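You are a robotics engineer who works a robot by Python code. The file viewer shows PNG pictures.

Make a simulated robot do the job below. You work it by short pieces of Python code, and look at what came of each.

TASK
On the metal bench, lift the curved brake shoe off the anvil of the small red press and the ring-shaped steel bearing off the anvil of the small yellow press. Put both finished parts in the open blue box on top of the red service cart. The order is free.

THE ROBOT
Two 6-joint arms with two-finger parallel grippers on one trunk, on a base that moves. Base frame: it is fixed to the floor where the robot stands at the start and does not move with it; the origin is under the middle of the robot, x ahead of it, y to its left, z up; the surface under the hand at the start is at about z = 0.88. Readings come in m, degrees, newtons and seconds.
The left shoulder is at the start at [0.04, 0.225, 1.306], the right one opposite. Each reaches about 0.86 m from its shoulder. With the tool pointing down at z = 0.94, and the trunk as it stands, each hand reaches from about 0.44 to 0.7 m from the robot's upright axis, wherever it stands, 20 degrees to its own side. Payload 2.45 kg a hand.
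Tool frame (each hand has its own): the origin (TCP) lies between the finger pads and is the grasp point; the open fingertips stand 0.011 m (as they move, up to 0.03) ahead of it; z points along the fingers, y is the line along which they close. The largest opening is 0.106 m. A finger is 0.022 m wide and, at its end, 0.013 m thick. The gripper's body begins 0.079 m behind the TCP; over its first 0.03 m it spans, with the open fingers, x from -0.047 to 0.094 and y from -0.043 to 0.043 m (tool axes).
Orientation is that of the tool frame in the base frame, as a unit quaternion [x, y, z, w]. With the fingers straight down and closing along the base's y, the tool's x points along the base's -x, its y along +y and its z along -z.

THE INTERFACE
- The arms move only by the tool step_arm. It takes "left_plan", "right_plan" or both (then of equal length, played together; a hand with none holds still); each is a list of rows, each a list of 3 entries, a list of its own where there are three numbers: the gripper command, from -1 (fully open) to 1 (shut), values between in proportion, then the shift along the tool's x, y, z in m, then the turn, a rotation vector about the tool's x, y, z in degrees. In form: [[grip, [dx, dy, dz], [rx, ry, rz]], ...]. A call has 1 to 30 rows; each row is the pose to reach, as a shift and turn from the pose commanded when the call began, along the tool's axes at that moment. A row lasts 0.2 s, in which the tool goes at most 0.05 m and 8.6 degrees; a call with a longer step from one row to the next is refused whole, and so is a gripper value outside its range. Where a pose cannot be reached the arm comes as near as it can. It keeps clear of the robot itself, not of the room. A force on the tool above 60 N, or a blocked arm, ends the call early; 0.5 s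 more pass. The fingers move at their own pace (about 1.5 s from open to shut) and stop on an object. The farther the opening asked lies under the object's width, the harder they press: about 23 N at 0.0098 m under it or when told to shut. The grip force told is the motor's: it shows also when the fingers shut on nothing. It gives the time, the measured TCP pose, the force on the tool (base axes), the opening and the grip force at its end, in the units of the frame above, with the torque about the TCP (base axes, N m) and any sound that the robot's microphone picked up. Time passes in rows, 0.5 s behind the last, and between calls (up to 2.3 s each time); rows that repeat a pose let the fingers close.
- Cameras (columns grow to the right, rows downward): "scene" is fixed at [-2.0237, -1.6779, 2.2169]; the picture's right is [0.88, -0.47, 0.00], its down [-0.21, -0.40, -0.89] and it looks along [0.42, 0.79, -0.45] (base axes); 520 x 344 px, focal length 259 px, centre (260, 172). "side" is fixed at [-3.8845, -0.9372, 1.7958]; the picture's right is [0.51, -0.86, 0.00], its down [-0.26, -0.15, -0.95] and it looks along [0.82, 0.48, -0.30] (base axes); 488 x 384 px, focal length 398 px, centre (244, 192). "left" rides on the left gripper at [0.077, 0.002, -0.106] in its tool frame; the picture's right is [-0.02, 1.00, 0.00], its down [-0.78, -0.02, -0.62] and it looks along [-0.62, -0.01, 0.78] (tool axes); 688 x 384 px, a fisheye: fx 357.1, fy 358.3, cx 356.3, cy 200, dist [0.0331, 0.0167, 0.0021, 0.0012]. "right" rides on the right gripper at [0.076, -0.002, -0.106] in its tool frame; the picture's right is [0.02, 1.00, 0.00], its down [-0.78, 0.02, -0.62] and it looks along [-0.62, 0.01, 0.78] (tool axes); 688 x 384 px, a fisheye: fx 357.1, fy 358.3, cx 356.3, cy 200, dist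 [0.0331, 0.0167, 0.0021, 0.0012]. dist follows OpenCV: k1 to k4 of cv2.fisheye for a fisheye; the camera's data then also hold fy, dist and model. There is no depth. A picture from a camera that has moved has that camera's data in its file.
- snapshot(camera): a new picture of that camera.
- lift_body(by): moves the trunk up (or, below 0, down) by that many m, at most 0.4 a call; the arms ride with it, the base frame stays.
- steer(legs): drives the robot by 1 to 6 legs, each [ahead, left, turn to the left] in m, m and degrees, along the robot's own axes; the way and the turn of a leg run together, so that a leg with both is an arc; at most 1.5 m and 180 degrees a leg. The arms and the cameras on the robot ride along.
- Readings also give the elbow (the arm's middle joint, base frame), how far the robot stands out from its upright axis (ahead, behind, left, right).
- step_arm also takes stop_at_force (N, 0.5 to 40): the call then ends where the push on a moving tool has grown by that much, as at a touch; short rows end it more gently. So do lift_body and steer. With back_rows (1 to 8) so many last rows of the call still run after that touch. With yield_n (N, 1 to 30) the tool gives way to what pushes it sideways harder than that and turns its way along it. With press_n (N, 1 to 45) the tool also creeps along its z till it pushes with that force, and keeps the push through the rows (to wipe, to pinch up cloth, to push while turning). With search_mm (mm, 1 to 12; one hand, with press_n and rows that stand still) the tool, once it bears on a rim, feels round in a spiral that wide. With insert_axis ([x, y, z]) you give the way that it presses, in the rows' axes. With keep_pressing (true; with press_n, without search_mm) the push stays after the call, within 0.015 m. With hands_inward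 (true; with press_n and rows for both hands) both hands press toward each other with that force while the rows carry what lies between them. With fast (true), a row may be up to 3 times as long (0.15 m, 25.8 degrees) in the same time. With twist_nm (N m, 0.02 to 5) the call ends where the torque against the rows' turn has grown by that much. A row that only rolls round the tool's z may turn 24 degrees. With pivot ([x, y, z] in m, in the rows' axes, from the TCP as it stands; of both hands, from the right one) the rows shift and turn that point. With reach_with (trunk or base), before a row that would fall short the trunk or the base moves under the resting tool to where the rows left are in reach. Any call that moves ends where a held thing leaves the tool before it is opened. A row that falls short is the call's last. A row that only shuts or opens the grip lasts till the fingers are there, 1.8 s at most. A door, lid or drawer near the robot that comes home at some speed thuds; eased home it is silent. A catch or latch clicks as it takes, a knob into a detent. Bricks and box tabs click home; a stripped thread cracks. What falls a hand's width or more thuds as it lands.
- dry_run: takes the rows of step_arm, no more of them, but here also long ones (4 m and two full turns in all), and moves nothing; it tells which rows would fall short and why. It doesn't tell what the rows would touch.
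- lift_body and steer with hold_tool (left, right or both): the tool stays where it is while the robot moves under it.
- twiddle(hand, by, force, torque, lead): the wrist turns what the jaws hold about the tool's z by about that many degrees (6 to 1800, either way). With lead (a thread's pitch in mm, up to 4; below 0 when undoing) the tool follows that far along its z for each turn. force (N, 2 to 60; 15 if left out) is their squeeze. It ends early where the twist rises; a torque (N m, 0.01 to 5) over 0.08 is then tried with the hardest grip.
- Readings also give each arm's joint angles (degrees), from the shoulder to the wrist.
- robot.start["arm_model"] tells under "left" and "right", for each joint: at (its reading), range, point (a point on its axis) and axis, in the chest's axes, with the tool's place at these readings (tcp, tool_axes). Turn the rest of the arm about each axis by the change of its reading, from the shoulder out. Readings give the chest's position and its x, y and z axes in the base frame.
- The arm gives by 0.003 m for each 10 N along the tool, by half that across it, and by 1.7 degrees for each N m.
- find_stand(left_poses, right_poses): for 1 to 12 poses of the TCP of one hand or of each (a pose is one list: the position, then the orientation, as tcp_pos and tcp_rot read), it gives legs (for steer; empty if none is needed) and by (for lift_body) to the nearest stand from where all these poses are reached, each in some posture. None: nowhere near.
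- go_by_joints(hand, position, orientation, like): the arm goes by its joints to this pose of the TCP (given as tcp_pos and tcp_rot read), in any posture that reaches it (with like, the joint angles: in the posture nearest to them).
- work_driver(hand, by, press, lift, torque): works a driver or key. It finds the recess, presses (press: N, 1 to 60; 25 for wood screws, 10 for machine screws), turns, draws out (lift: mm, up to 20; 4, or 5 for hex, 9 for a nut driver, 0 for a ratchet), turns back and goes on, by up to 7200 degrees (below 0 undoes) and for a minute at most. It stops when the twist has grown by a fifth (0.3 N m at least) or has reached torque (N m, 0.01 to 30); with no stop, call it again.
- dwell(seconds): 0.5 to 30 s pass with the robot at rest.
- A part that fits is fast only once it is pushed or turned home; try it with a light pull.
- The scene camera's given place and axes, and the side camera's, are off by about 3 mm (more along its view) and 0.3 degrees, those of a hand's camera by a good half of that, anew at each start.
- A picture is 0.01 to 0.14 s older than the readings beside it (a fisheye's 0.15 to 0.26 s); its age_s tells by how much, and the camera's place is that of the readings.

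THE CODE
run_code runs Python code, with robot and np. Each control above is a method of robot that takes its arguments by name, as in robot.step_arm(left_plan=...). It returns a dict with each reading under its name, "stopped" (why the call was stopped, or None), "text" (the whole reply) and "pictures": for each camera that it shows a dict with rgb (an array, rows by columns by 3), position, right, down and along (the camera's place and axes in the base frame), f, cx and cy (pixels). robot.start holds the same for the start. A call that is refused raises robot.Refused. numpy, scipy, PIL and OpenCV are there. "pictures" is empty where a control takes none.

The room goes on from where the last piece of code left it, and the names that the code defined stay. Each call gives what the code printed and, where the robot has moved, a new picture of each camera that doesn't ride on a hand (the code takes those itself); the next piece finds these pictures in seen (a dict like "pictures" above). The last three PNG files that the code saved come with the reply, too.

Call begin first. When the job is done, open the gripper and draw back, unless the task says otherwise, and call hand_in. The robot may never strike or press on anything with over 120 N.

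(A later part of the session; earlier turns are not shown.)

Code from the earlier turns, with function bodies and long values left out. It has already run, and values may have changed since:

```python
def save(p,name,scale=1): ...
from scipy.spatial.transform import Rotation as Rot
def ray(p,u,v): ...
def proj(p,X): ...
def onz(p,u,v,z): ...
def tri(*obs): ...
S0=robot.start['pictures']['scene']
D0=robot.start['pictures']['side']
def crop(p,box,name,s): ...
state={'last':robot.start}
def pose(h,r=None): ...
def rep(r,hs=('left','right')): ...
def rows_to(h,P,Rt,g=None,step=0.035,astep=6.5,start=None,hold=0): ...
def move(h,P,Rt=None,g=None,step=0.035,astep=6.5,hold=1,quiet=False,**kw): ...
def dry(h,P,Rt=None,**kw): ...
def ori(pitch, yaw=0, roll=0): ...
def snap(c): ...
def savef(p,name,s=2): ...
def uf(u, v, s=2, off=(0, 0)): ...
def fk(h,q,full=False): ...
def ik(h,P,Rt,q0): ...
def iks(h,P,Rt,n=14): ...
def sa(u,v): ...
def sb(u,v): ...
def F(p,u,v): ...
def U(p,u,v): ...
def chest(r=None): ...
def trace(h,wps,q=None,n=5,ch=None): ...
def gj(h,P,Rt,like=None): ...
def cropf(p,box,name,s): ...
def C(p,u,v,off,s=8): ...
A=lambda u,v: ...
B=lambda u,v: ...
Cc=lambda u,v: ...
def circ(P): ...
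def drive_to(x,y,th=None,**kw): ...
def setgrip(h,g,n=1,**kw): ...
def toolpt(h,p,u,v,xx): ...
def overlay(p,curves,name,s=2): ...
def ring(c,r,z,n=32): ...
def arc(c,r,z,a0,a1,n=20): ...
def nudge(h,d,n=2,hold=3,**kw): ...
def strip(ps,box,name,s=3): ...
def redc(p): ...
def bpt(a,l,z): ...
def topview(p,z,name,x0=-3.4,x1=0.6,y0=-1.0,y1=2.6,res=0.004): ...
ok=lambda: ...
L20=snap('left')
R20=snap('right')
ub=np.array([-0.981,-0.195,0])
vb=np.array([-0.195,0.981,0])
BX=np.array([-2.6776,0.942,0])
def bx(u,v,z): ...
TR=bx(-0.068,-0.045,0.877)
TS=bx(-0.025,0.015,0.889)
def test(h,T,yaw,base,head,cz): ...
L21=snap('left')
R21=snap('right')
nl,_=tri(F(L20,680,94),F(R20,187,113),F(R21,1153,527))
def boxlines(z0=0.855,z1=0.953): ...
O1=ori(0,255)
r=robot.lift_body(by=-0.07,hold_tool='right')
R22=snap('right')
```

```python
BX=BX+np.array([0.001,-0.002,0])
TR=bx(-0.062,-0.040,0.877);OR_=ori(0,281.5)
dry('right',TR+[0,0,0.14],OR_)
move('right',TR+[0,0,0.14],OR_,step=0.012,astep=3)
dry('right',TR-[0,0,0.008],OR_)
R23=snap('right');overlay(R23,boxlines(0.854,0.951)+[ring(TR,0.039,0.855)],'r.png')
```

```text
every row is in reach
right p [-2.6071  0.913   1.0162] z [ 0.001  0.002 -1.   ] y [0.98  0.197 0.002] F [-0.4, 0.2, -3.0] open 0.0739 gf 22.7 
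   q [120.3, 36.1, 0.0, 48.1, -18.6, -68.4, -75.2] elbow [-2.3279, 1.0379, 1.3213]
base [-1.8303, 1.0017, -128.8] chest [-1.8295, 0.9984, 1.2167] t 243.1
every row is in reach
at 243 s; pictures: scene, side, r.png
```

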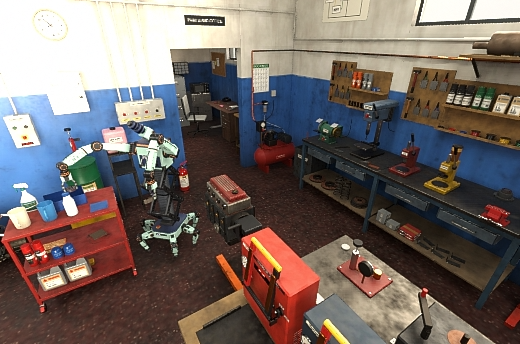

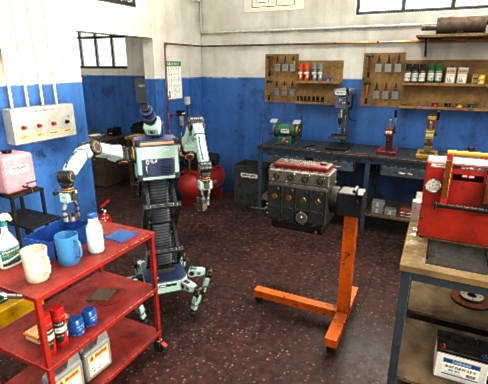

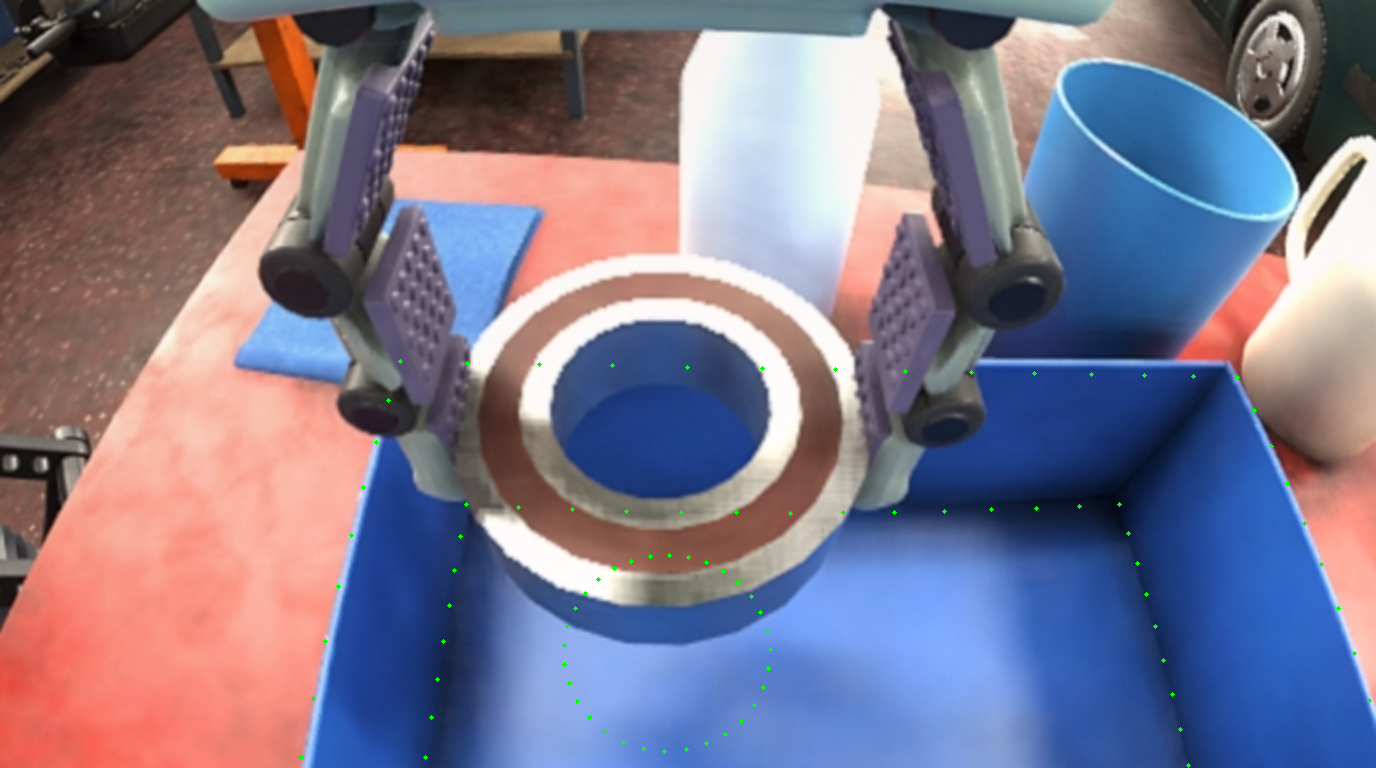

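```python
r=move('right',TR+[0,0,0.06],OR_,step=0.008,stop_at_force=5)
if not r['stopped']:
    r=move('right',TR+[0,0,0.012],OR_,step=0.005,stop_at_force=5)
savef(snap('right'),'a.png')
if not r['stopped']:
    r=move('right',TR-[0,0,0.008],OR_,step=0.0012,stop_at_force=4.5)
    r=robot.dwell(seconds=0.6);state['last']=r;rep(r,('right',))
savef(snap('right'),'r.png')
```

```text
right p [-2.6098  0.9115  0.9383] z [ 0.001  0.002 -1.   ] y [0.978 0.207 0.002] F [-0.8, 0.9, -3.3] open 0.0739 gf 22.7 
   q [110.1, 35.5, 0.0, 45.5, -13.1, -61.8, -78.2] elbow [-2.3412, 1.0245, 1.2784]
base [-1.8303, 1.0017, -128.8] chest [-1.8301, 0.9968, 1.2165] t 246.8
right p [-2.6071  0.913   0.8882] z [ 0.001 -0.008 -1.   ] y [ 0.98   0.198 -0.001] F [0.0, -0.5, -2.7] open 0.0739 gf 22.8 
   q [103.2, 34.9, 0.0, 43.3, -8.4, -57.7, -79.8] elbow [-2.3428, 1.0167, 1.2494]
base [-1.8303, 1.0017, -128.8] chest [-1.8302, 0.9968, 1.2165] t 249.3
STOPPED stopped in row 13 (right hand): the force on the tool changed by as much as was asked; the commanded pose now lies on the row's line, as far along as the tool got
right p [-2.6083  0.9136  0.8773] z [-0.002  0.001 -1.   ] y [ 0.98   0.197 -0.001] F [0.2, 0.0, -1.6] open 0.0739 gf 22.4 
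   q [100.8, 34.4, 0.0, 41.4, -7.3, -57.7, -80.2] elbow [-2.346, 1.0134, 1.2364]
base [-1.8303, 1.0017, -128.8] chest [-1.8296, 0.9969, 1.2165] t 252.5
right p [-2.6083  0.9136  0.8773] z [-0.002  0.001 -1.   ] y [ 0.98   0.197 -0.001] F [-0.5, -0.3, -2.0] open 0.0739 gf 22.3 
   q [100.8, 34.4, 0.0, 41.3, -7.3, -57.8, -80.2] elbow [-2.346, 1.0134, 1.2364]
base [-1.8303, 1.0017, -128.8] chest [-1.8296, 0.997, 1.2165] t 253.1
at 253 s; pictures: scene, side, a.png, r.png
```

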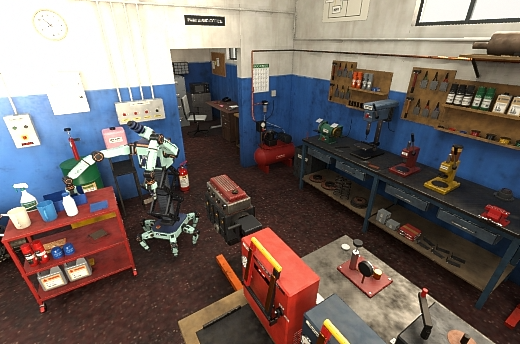

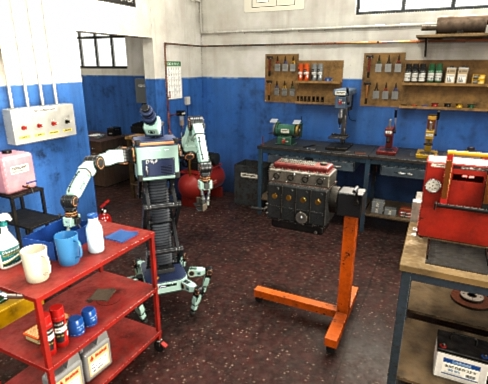

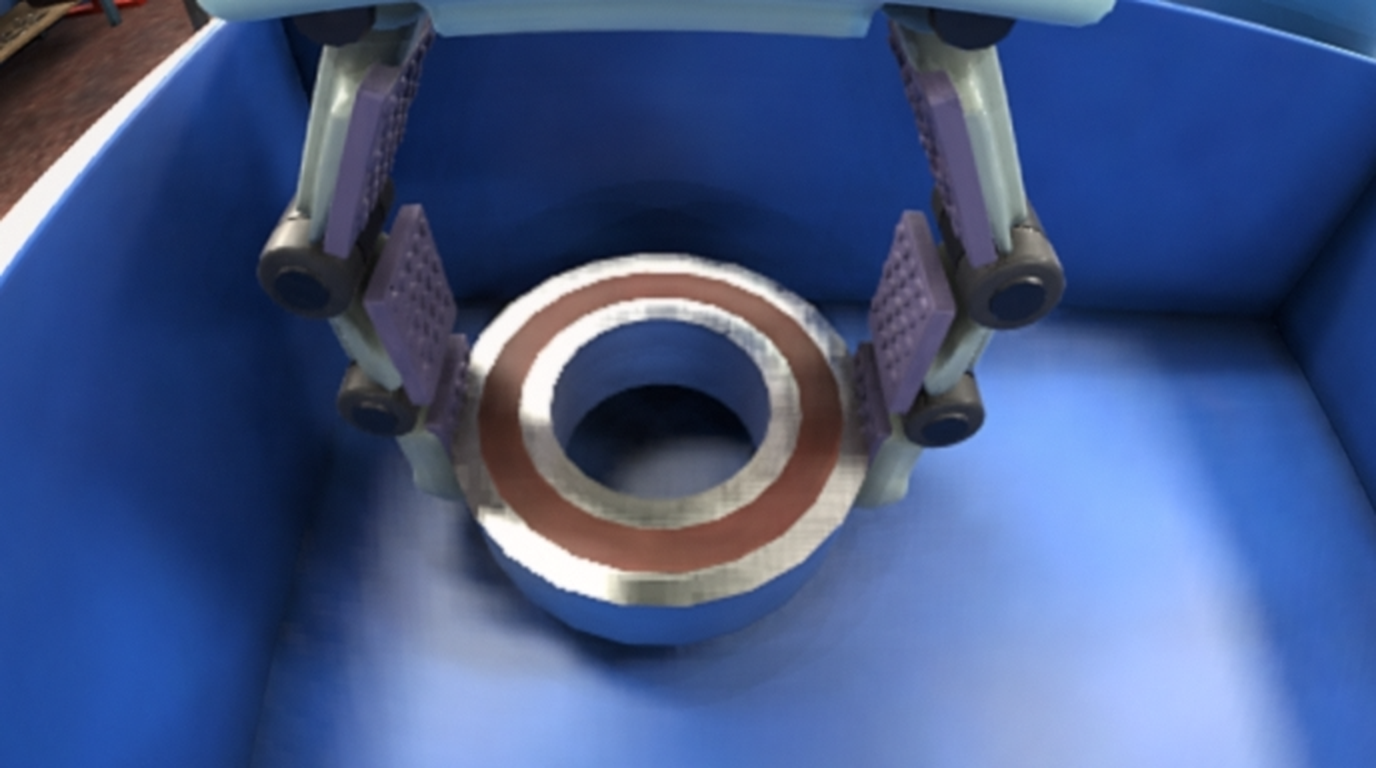

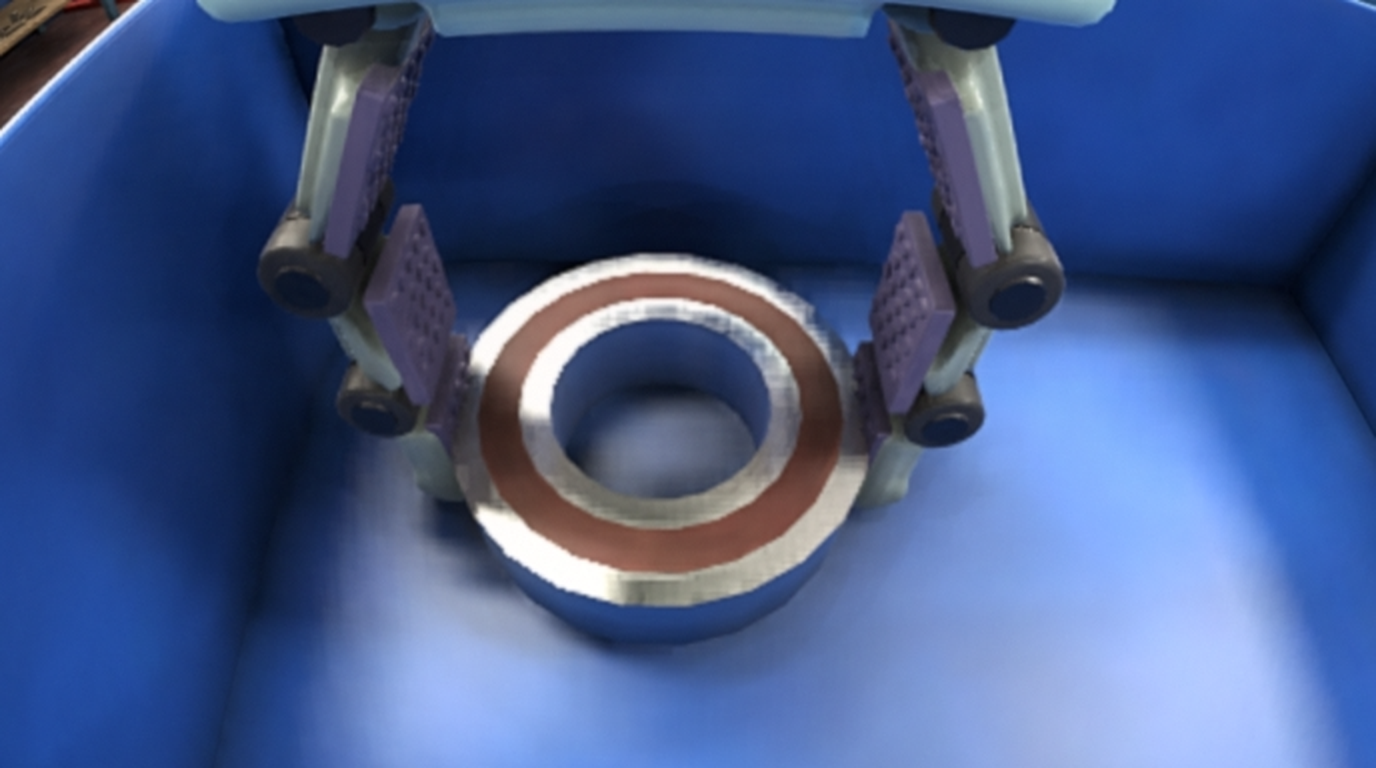

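```python
setgrip('right',-0.65,3)
p,_=pose('right');RINGP=p.copy()
r=move('right',p+[0,0,0.05],OR_,step=0.006,stop_at_force=6)
if not r['stopped']:
    move('right',p+[0,0,0.16],OR_,step=0.015)
    R24=snap('right');overlay(R24,boxlines(0.854,0.951)+[ring(RINGP,0.039,0.877)],'r.png')
    move('right',[-2.42,0.91,1.06],O1,step=0.02,astep=4)
    r=robot.lift_body(by=0.11);state['last']=r
    hh=state['last']['robot x, y, heading'][2]
    dry('right',bpt(0.47,-0.24,1.12),ori(0,hh))
    move('right',bpt(0.47,-0.24,1.12),ori(0,hh),step=0.02,astep=4)
    rep(state['last'],('left',))
```

```text
right p [-2.6078  0.9146  0.8762] z [-0.002  0.001 -1.   ] y [ 0.98   0.197 -0.001] F [-0.3, 0.5, 0.2] open 0.0878 gf 0.2 
   q [100.9, 34.5, 0.0, 41.5, -7.4, -57.7, -80.2] elbow [-2.346, 1.0134, 1.2364]
base [-1.8303, 1.0017, -128.8] chest [-1.8305, 0.9978, 1.2165] t 254.0
right p [-2.607   0.9147  0.9266] z [-0.002  0.001 -1.   ] y [ 0.98   0.197 -0.001] F [0.2, -0.2, 0.1] open 0.0878 gf 0.1 
   q [109.2, 35.6, 0.0, 46.3, -12.9, -60.1, -77.7] elbow [-2.3371, 1.0235, 1.2733]
base [-1.8303, 1.0017, -128.8] chest [-1.8304, 0.9978, 1.2165] t 256.5
right p [-2.6075  0.9135  1.0353] z [-0.004  0.001 -1.   ] y [ 0.98   0.197 -0.004] F [0.3, 0.5, -0.5] open 0.0878 gf 0.2 
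   q [122.1, 35.9, 0.0, 47.3, -19.4, -70.6, -75.0] elbow [-2.3306, 1.0385, 1.3289]
base [-1.8303, 1.0017, -128.8] chest [-1.8303, 0.9978, 1.2165] t 258.7
right p [-2.4205  0.911   1.0619] z [ 0.001 -0.002 -1.   ] y [ 0.967 -0.254  0.002] F [-0.1, 0.1, -0.1] open 0.0878 gf 0.1 
   q [157.6, 40.9, 0.0, 104.4, -46.0, -57.0, -13.0] elbow [-2.2752, 1.1436, 1.4286]
base [-1.8303, 1.0017, -128.8] chest [-1.8309, 0.9976, 1.2165] t 261.4
every row is in reach
right p [-2.3141  0.7858  1.1231] z [ 0.001  0.003 -1.   ] y [ 0.782 -0.623 -0.001] F [0.8, 0.6, -0.4] open 0.0878 gf 0.1 
   q [144.7, 4.2, 0.0, 107.1, -5.6, -37.9, 2.0] elbow [-2.1824, 0.9567, 1.5702]
base [-1.8303, 1.0016, -128.8] chest [-1.8307, 0.9963, 1.3249] t 266.1
left p [-1.9547  0.4826  1.0916] z [-0.005  0.002 -1.   ] y [ 0.778 -0.628 -0.005] F [0.6, -0.4, -3.8] open 0.009 gf 23.0 
   q [139.1, 0.3, 0.0, 104.4, 0.2, -34.6, -0.5] elbow [-1.8225, 0.6395, 1.553]
base [-1.8303, 1.0016, -128.8] chest [-1.8307, 0.9963, 1.3249] t 266.1
at 266 s; pictures: scene, side, r.png
```

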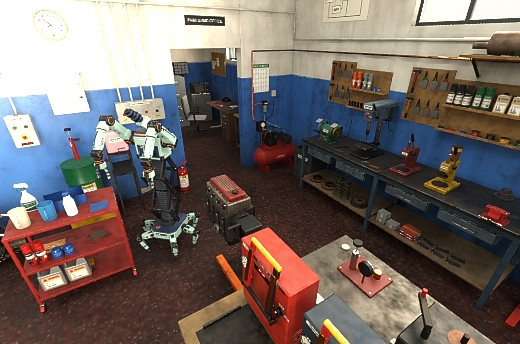

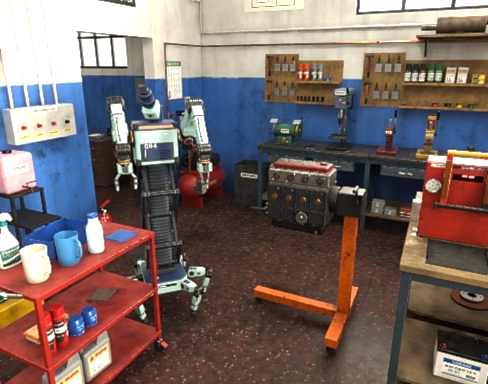

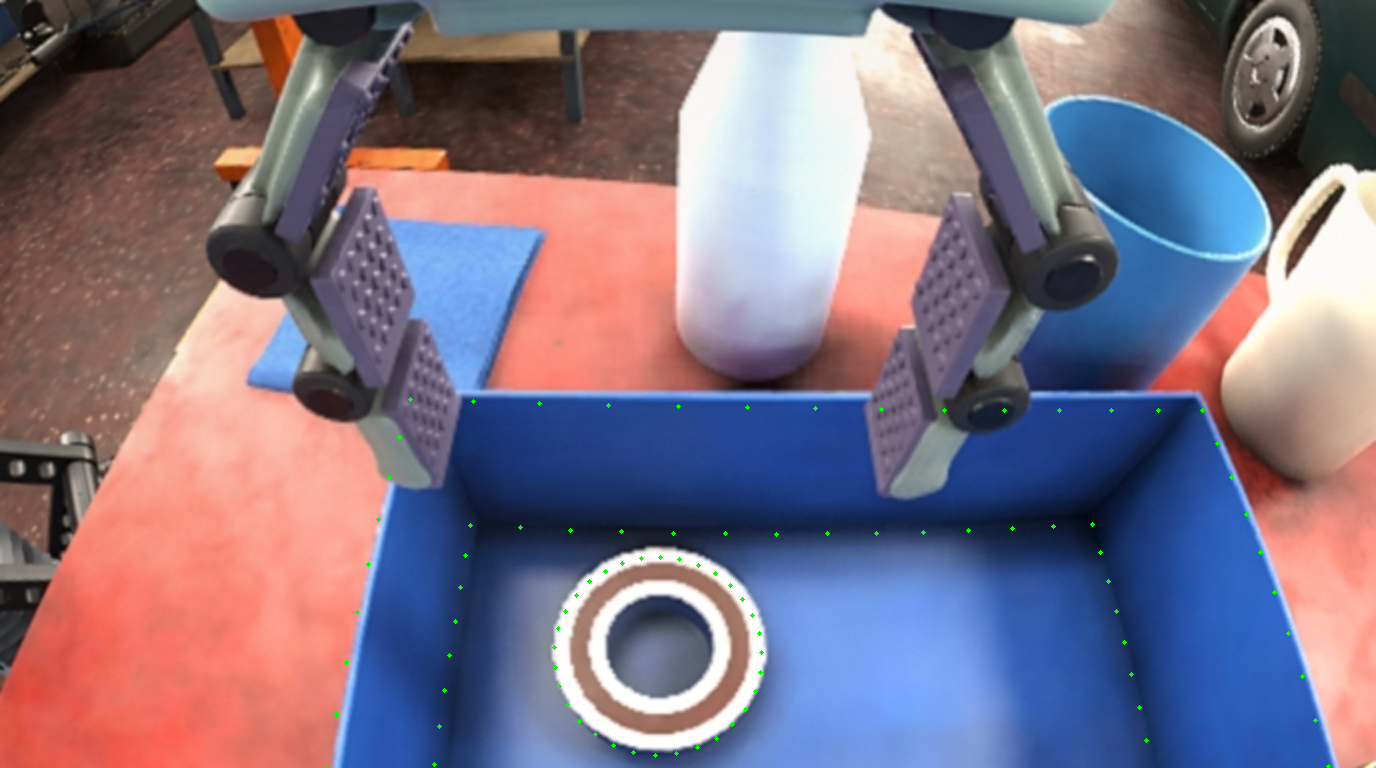

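```python
TS=bx(-0.012,0.014,0.888);OSB=ori(0,191.8)
hh=state['last']['robot x, y, heading'][2]
r=robot.steer(legs=[[0,0,float(123-(hh%360))]]);state['last']=r;rep(r)
if not r['stopped']: drive_to(-1.847,0.995)
b=state['last']['robot x, y, heading']
for cz in (1.15,1.19,1.22): test('left',TS,191.8,b[:2],b[2],cz)
L25=snap('left');savef(L25,'l.png');savef(snap('right'),'r.png')
```

```text
left p [-2.2688  1.2989  1.0922] z [ 0.005  0.001 -1.   ] y [-0.862 -0.506 -0.005] F [0.7, -0.7, -3.9] open 0.009 gf 22.8 
   q [139.1, 0.3, 0.0, 104.4, 0.2, -34.6, -0.5] elbow [-2.1657, 1.117, 1.5503]
right p [-1.857   1.5268  1.123 ] z [ 0.003 -0.006 -1.   ] y [-0.865 -0.501  0.   ] F [0.1, 0.5, 0.3] open 0.0878 gf 0.0 
   q [144.6, 4.2, 0.0, 107.0, -5.6, -37.9, 2.5] elbow [-1.7456, 1.3392, 1.5686]
base [-1.8316, 0.9966, 120.5] chest [-1.8296, 1.0007, 1.3252] t 279.7
legs [[0.006, 0.014, 0.0]]
left p [-2.291   1.2974  1.0884] z [ 0.013  0.002 -1.   ] y [-0.862 -0.506 -0.012] F [-1.5, 0.2, -4.6] open 0.009 gf 23.7 
   q [139.1, 0.4, 0.0, 104.3, 0.2, -34.7, -0.5] elbow [-2.1826, 1.117, 1.5496]
right p [-1.8798  1.5253  1.1225] z [ 0.009 -0.005 -1.   ] y [-0.866 -0.5   -0.005] F [0.0, 0.2, -0.1] open 0.0878 gf 0.0 
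   q [144.6, 4.2, 0.0, 107.0, -5.6, -37.9, 2.5] elbow [-1.7595, 1.3358, 1.571]
base [-1.8448, 0.9977, 120.5] chest [-1.8543, 0.9996, 1.3249] t 281.2
stands out [0.532, 0.331, 0.391, 0.388]
left [-1.8448, 0.9977] 120.5 1.15 up [145.  61.   0.  42. -46. -85.  31.] 0.0 down [126.  64.   0.  47. -36. -66.  29.] 0.0 elbow [-2.38  0.88  1.21]
left [-1.8448, 0.9977] 120.5 1.19 up [143.  63.   0.  46. -46. -80.  32.] 0.0 down [116.  62.   0.  44. -27. -62.  25.] 0.0 elbow [-2.38  0.9   1.23]
left [-1.8448, 0.9977] 120.5 1.22 up [140.  64.   0.  47. -45. -76.  32.] 0.0 down [108.  60.   0.  41. -18. -59.  22.] 0.0 elbow [-2.38  0.92  1.24]
at 281 s; pictures: scene, side, l.png, r.png
```

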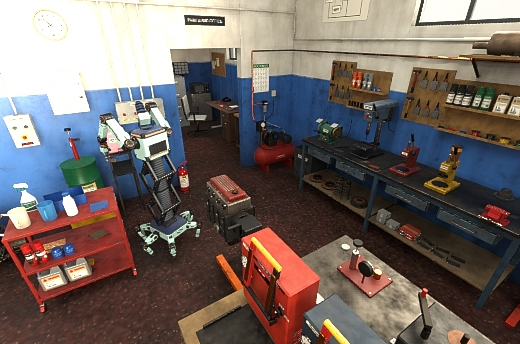

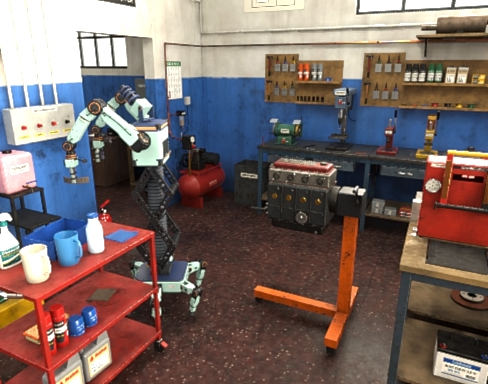

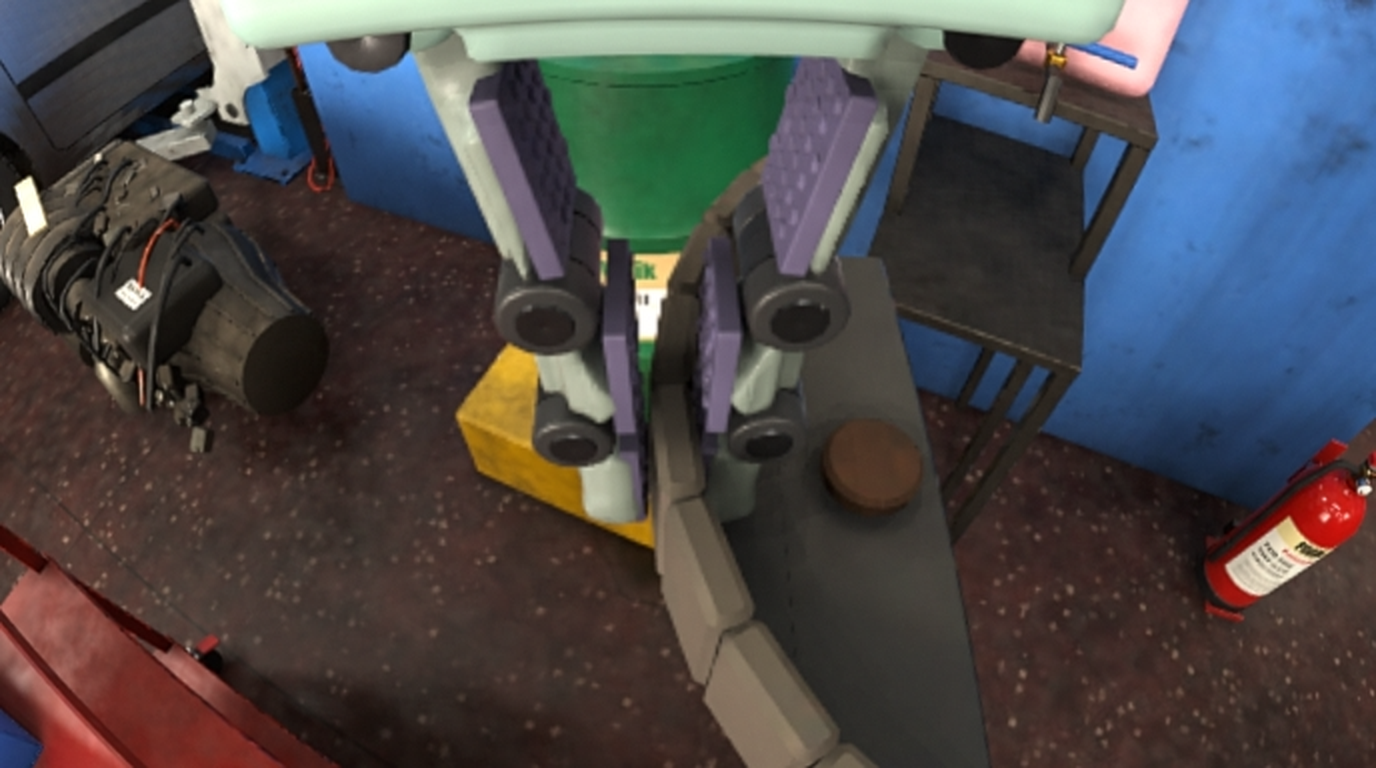

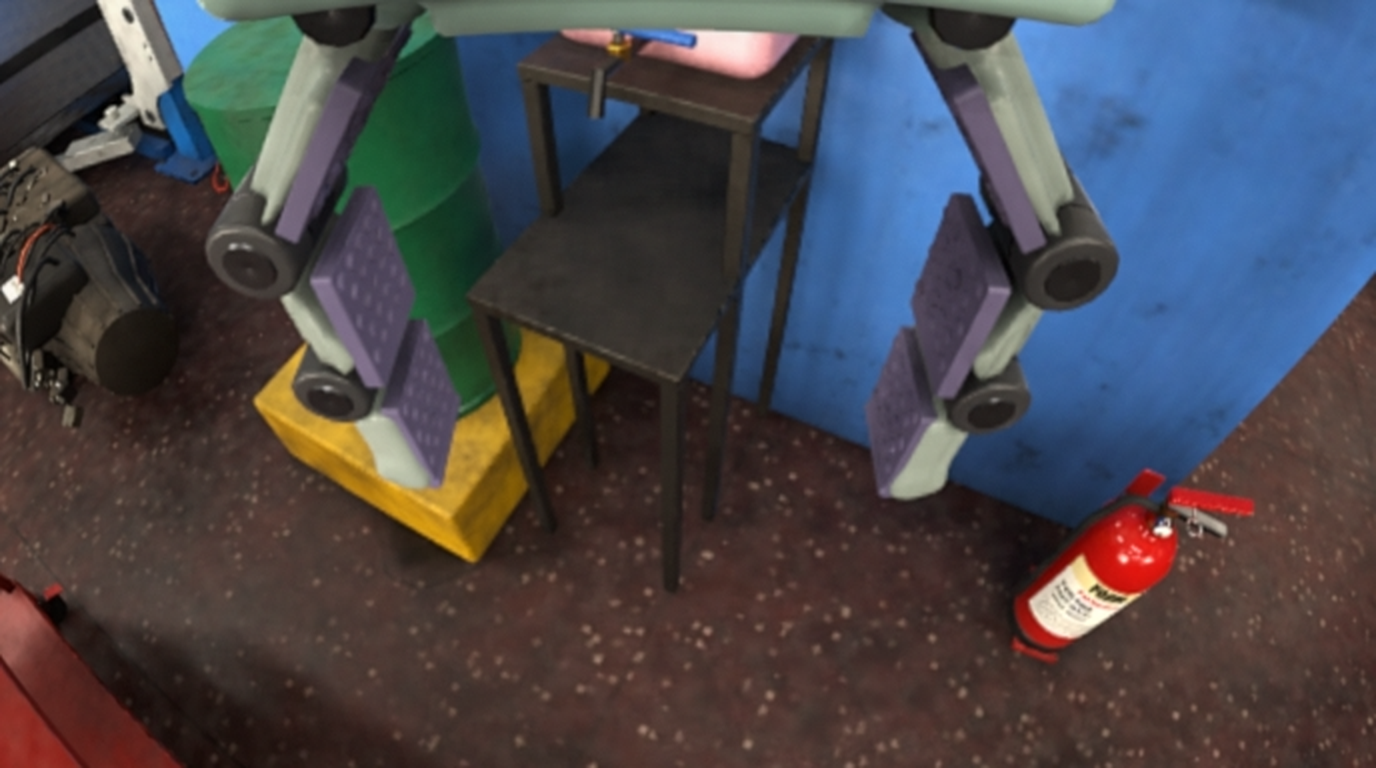

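```python
W=np.array([-2.50,1.13,1.05]);OW=ori(0,158)
d=dry('left',W,OW)
assert 'short' not in d['text']
move('left',W,OW,step=0.012,astep=2.5)
r=robot.lift_body(by=-0.105,hold_tool='left');state['last']=r;rep(r)
trace('left',[(TS+[0,0,0.14],OSB)],n=5)
d=dry('left',TS+[0,0,0.14],OSB)
assert 'short' not in d['text']
move('left',TS+[0,0,0.14],OSB,step=0.012,astep=2.5)
L26=snap('left');overlay(L26,boxlines(0.854,0.951)+[ring(RINGP,0.039,0.877)],'l.png')
dry('left',TS-[0,0,0.008],OSB)
```

```text
every row is in reach
left p [-2.4943  1.1289  1.0543] z [-0.006  0.001 -1.   ] y [-0.377 -0.926  0.001] F [0.1, -0.4, -3.8] open 0.009 gf 23.1 
   q [141.2, 51.7, 0.0, 93.1, -54.1, -49.1, 40.9] elbow [-2.3591, 0.914, 1.4626]
base [-1.8444, 0.9978, 120.5] chest [-1.8466, 0.9974, 1.324] t 287.3
left p [-2.495   1.1296  1.0542] z [-0.006  0.001 -1.   ] y [-0.375 -0.927  0.001] F [0.1, -0.3, -3.3] open 0.009 gf 23.2 
   q [156.0, 51.7, 0.0, 93.0, -53.0, -63.9, 40.2] elbow [-2.3329, 0.8816, 1.394]
right p [-1.8741  1.5249  1.0173] z [ 0.002 -0.004 -1.   ] y [-0.865 -0.501 -0.   ] F [0.2, -1.0, -0.1] open 0.0878 gf 0.2 
   q [144.4, 4.3, 0.0, 107.0, -5.7, -37.7, 2.5] elbow [-1.7613, 1.3385, 1.466]
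base [-1.8444, 0.9977, 120.5] chest [-1.8462, 0.9977, 1.2204] t 289.4
[-2.529  1.095  1.049] [158.  59.   0.  88. -58. -69.  43.] 0.0
[-2.564  1.06   1.043] [159.  64.   0.  82. -62. -72.  43.] 0.0
[-2.598  1.025  1.038] [157.  67.   0.  73. -62. -74.  42.] 0.0
[-2.633  0.991  1.033] [152.  67.   0.  63. -57. -75.  39.] 0.0
[-2.668  0.956  1.028] [140.  65.   0.  48. -46. -75.  33.] 0.0
every row is in reach
left p [-2.6662  0.9542  1.0284] z [-0.004 -0.    -1.   ] y [ 0.205 -0.979 -0.   ] F [0.0, 0.4, -2.7] open 0.009 gf 22.3 
   q [141.0, 65.1, 0.0, 49.4, -47.1, -74.4, 33.5] elbow [-2.3711, 0.8641, 1.3057]
base [-1.8444, 0.9978, 120.5] chest [-1.8459, 0.9972, 1.2206] t 294.4
every row is in reach
at 294 s; pictures: scene, side, l.png
```

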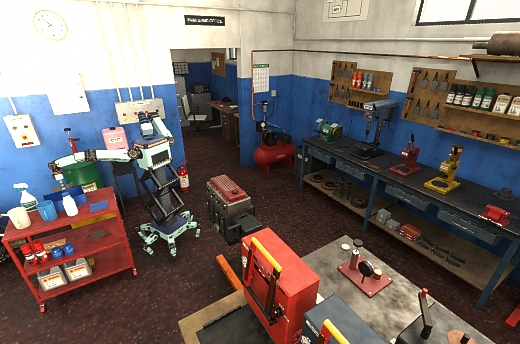

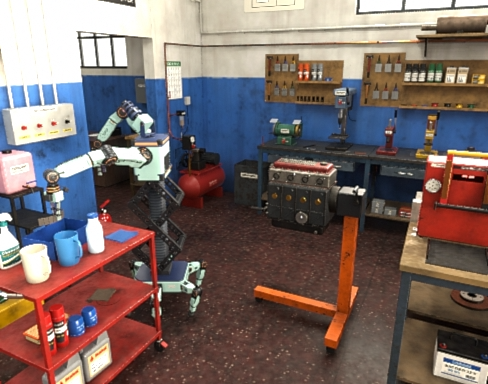

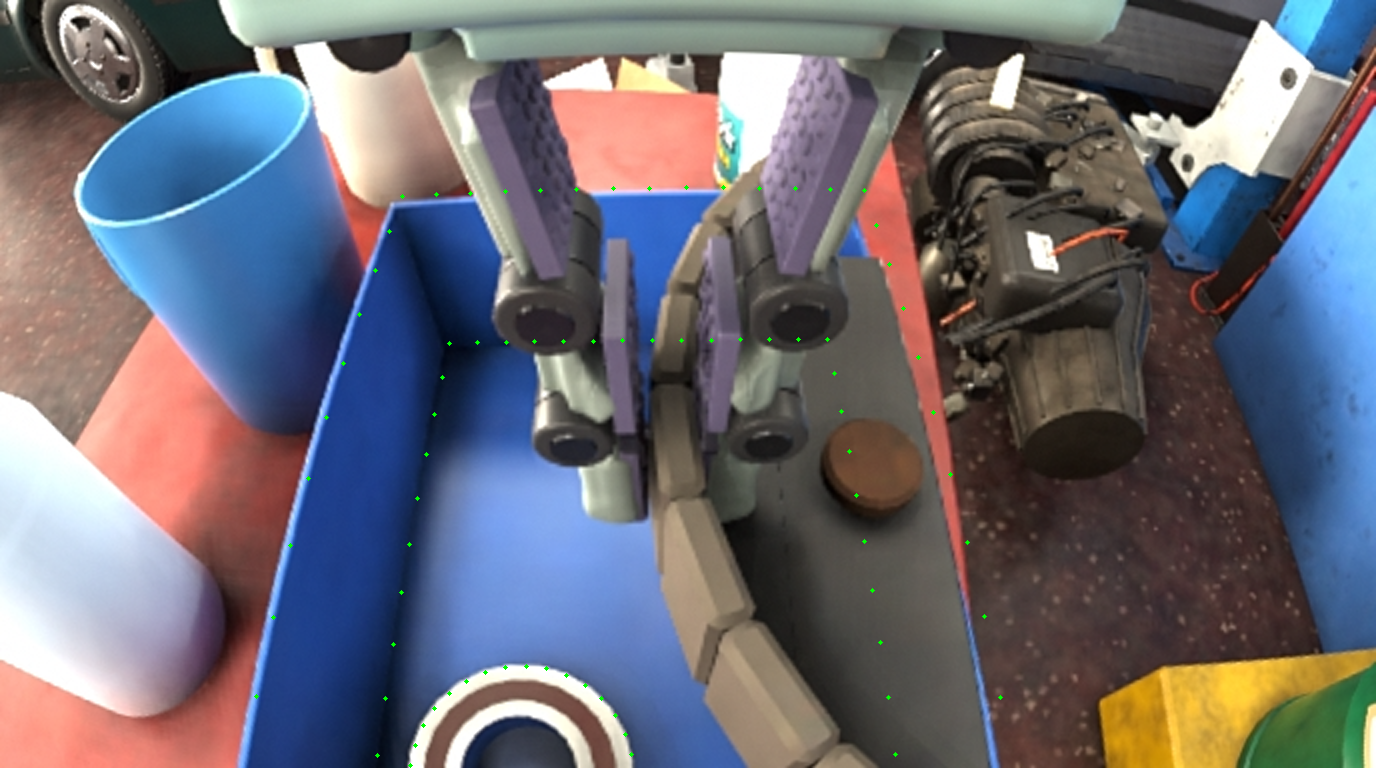

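```python
def tob(P): d=np.array(P)-BX;return np.array([d@ub,d@vb,P[2]]).round(4)
print('right rim',tob(onz(*F(L26,992,760),0.951)),tob(onz(*F(L26,860,228),0.951)),'left rim',tob(onz(*F(L26,243,760),0.951)),tob(onz(*F(L26,392,207),0.951)))
zt_=pose('left')[0][2]-0.027
print('web edge',tob(onz(*F(L26,880,258),zt_)),tob(onz(*F(L26,988,765),zt_)))
TS=bx(-0.010,0.011,0.888)
r=move('left',TS+[0,0,0.07],OSB,step=0.008,stop_at_force=5)
savef(snap('left'),'a.png')
if not r['stopped']:
    r=move('left',TS+[0,0,0.012],OSB,step=0.005,stop_at_force=5)
savef(snap('left'),'b.png')
if not r['stopped']:
    r=move('left',TS-[0,0,0.008],OSB,step=0.0012,stop_at_force=5)
    r=robot.dwell(seconds=0.6);state['last']=r;rep(r,('left',))
savef(snap('left'),'l.png')
```

```text
right rim [-0.0736  0.0935  0.951 ] [0.1241 0.0918 0.951 ] left rim [-0.0751 -0.0992  0.951 ] [ 0.142  -0.1019  0.951 ]
web edge [0.0519 0.0722 1.0014] [-0.079   0.0693  1.0014]
left p [-2.6681  0.9545  0.9552] z [ 0.004  0.004 -1.   ] y [ 0.205 -0.979 -0.004] F [0.1, -0.9, -4.1] open 0.009 gf 23.1 
   q [126.0, 64.0, 0.0, 46.6, -35.1, -65.9, 28.5] elbow [-2.3787, 0.8823, 1.2788]
base [-1.8444, 0.9978, 120.5] chest [-1.8459, 0.9974, 1.2206] t 298.0
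left p [-2.6686  0.9512  0.9009] z [-0.001 -0.006 -1.   ] y [ 0.203 -0.979  0.006] F [-0.7, -0.4, -4.4] open 0.009 gf 23.4 
   q [111.9, 61.3, 0.0, 42.6, -22.5, -60.3, 23.4] elbow [-2.3857, 0.907, 1.2495]
base [-1.8444, 0.9977, 120.5] chest [-1.8461, 0.9973, 1.2206] t 300.9
STOPPED stopped in row 15 (left hand): the force on the tool changed by as much as was asked; the commanded pose now lies on the row's line, as far along as the tool got
left p [-2.6702  0.9526  0.89  ] z [-0.003  0.008 -1.   ] y [ 0.201 -0.98  -0.008] F [-0.6, -1.0, -2.0] open 0.009 gf 23.2 
   q [108.2, 60.6, 0.0, 41.0, -18.0, -59.3, 21.3] elbow [-2.3867, 0.9118, 1.2376]
base [-1.8444, 0.9978, 120.5] chest [-1.8458, 0.9973, 1.2206] t 304.4
left p [-2.6702  0.9526  0.89  ] z [-0.005  0.008 -1.   ] y [ 0.205 -0.979 -0.008] F [0.4, 1.1, -2.4] open 0.009 gf 22.7 
   q [108.2, 60.6, 0.0, 41.0, -18.0, -59.3, 21.4] elbow [-2.3867, 0.9118, 1.2376]
base [-1.8444, 0.9977, 120.5] chest [-1.8458, 0.9974, 1.2206] t 305.0
at 305 s; pictures: scene, side, a.png, b.png, l.png
```

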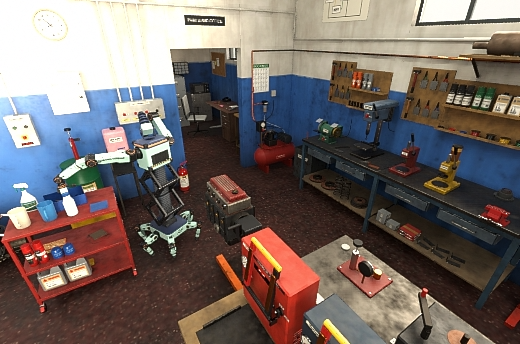

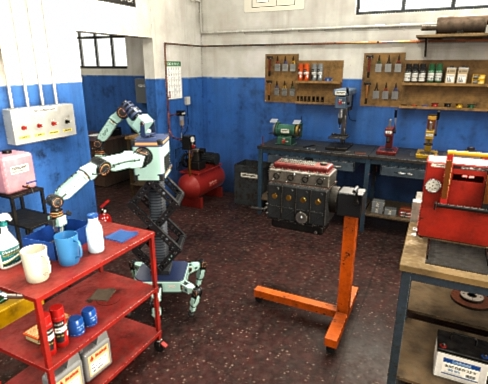

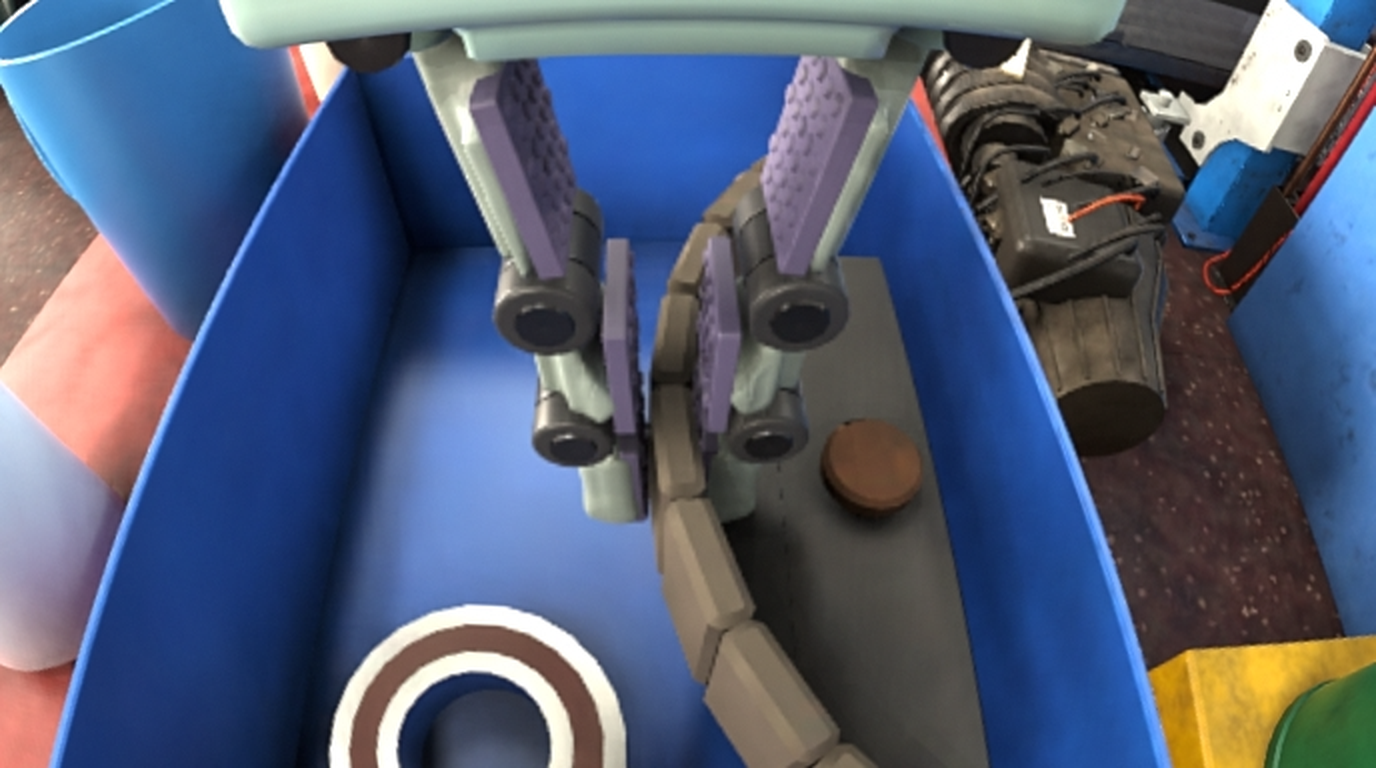

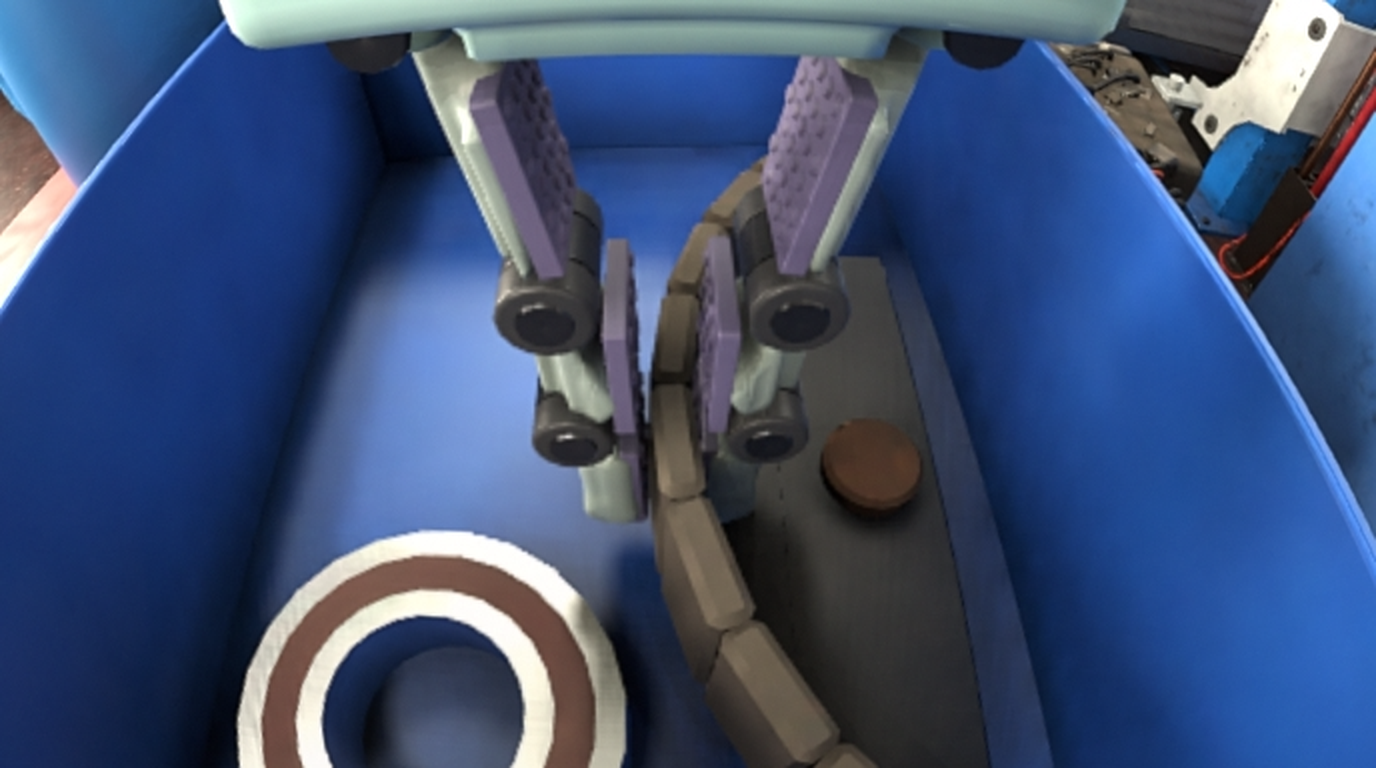

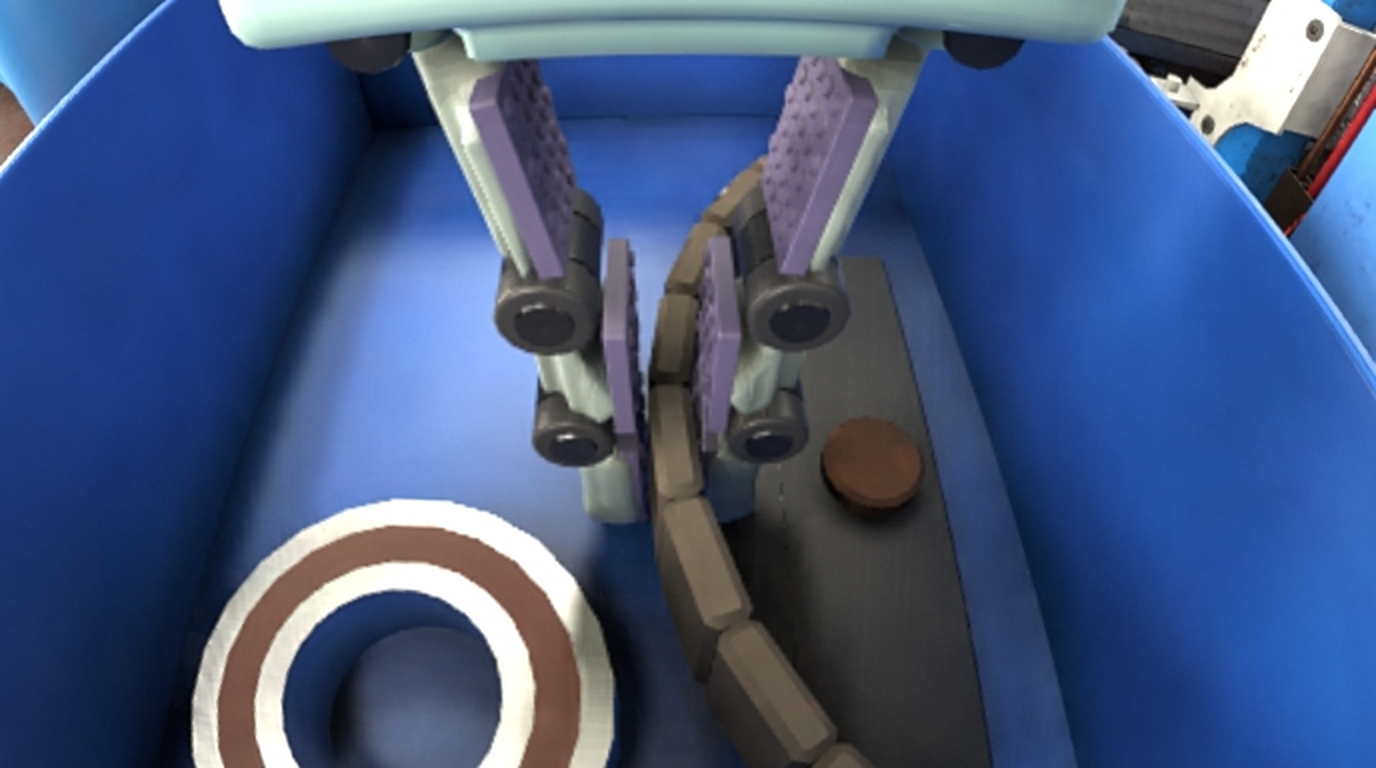

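```python
setgrip('left',0.52,3)
p,_=pose('left')
r=move('left',p+[0,0,0.05],OSB,step=0.005,stop_at_force=6)
if not r['stopped']:
    move('left',p+[0,0,0.15],OSB,step=0.015)
    move('left',bx(-0.11,0.0,1.09),OSB,g=-1,step=0.015,hold=3)
L27=snap('left');savef(L27,'l.png')
overlay(L27,boxlines(0.854,0.951),'a.png')
```

```text
left p [-2.6702  0.9525  0.8901] z [-0.005  0.008 -1.   ] y [ 0.205 -0.979 -0.008] F [-1.2, 0.0, 0.0] open 0.0261 gf 0.0 
   q [107.7, 60.4, 0.0, 40.6, -17.5, -59.4, 21.1] elbow [-2.3834, 0.915, 1.2405]
base [-1.8444, 0.9978, 120.5] chest [-1.846, 0.9964, 1.2215] t 306.0
left p [-2.6695  0.954   0.9394] z [ 0.007 -0.007 -1.   ] y [ 0.203 -0.979  0.009] F [-1.0, -0.6, 0.2] open 0.0261 gf 0.0 
   q [119.4, 62.3, 0.0, 43.6, -29.1, -64.7, 25.9] elbow [-2.3832, 0.897, 1.2708]
base [-1.8444, 0.9978, 120.5] chest [-1.8462, 0.9962, 1.2215] t 309.0
left p [-2.6707  0.9515  1.0395] z [-0.004  0.002 -1.   ] y [ 0.203 -0.979 -0.002] F [0.2, -0.4, -0.4] open 0.0261 gf 0.0 
   q [140.2, 64.3, 0.0, 46.5, -45.4, -76.1, 31.5] elbow [-2.3674, 0.8666, 1.3095]
base [-1.8444, 0.9978, 120.5] chest [-1.8459, 0.9959, 1.2215] t 311.0
left p [-2.6237  0.956   1.0655] z [ 0.002 -0.004 -1.   ] y [ 0.205 -0.979  0.004] F [-0.5, 0.3, -0.1] open 0.1057 gf 0.1 
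   q [169.1, 75.5, 0.0, 65.7, -72.5, -86.2, 47.7] elbow [-2.3527, 0.7942, 1.2962]
base [-1.8444, 0.9978, 120.5] chest [-1.846, 0.9965, 1.2215] t 312.3
  >> left hand out of reach, approached as far as the arm can: row 4 (row 4: joint 1 at its end (1 is at the shoulder); short by 0.004 m and 0.0 degrees)
at 312 s; pictures: scene, side, l.png, a.png
```

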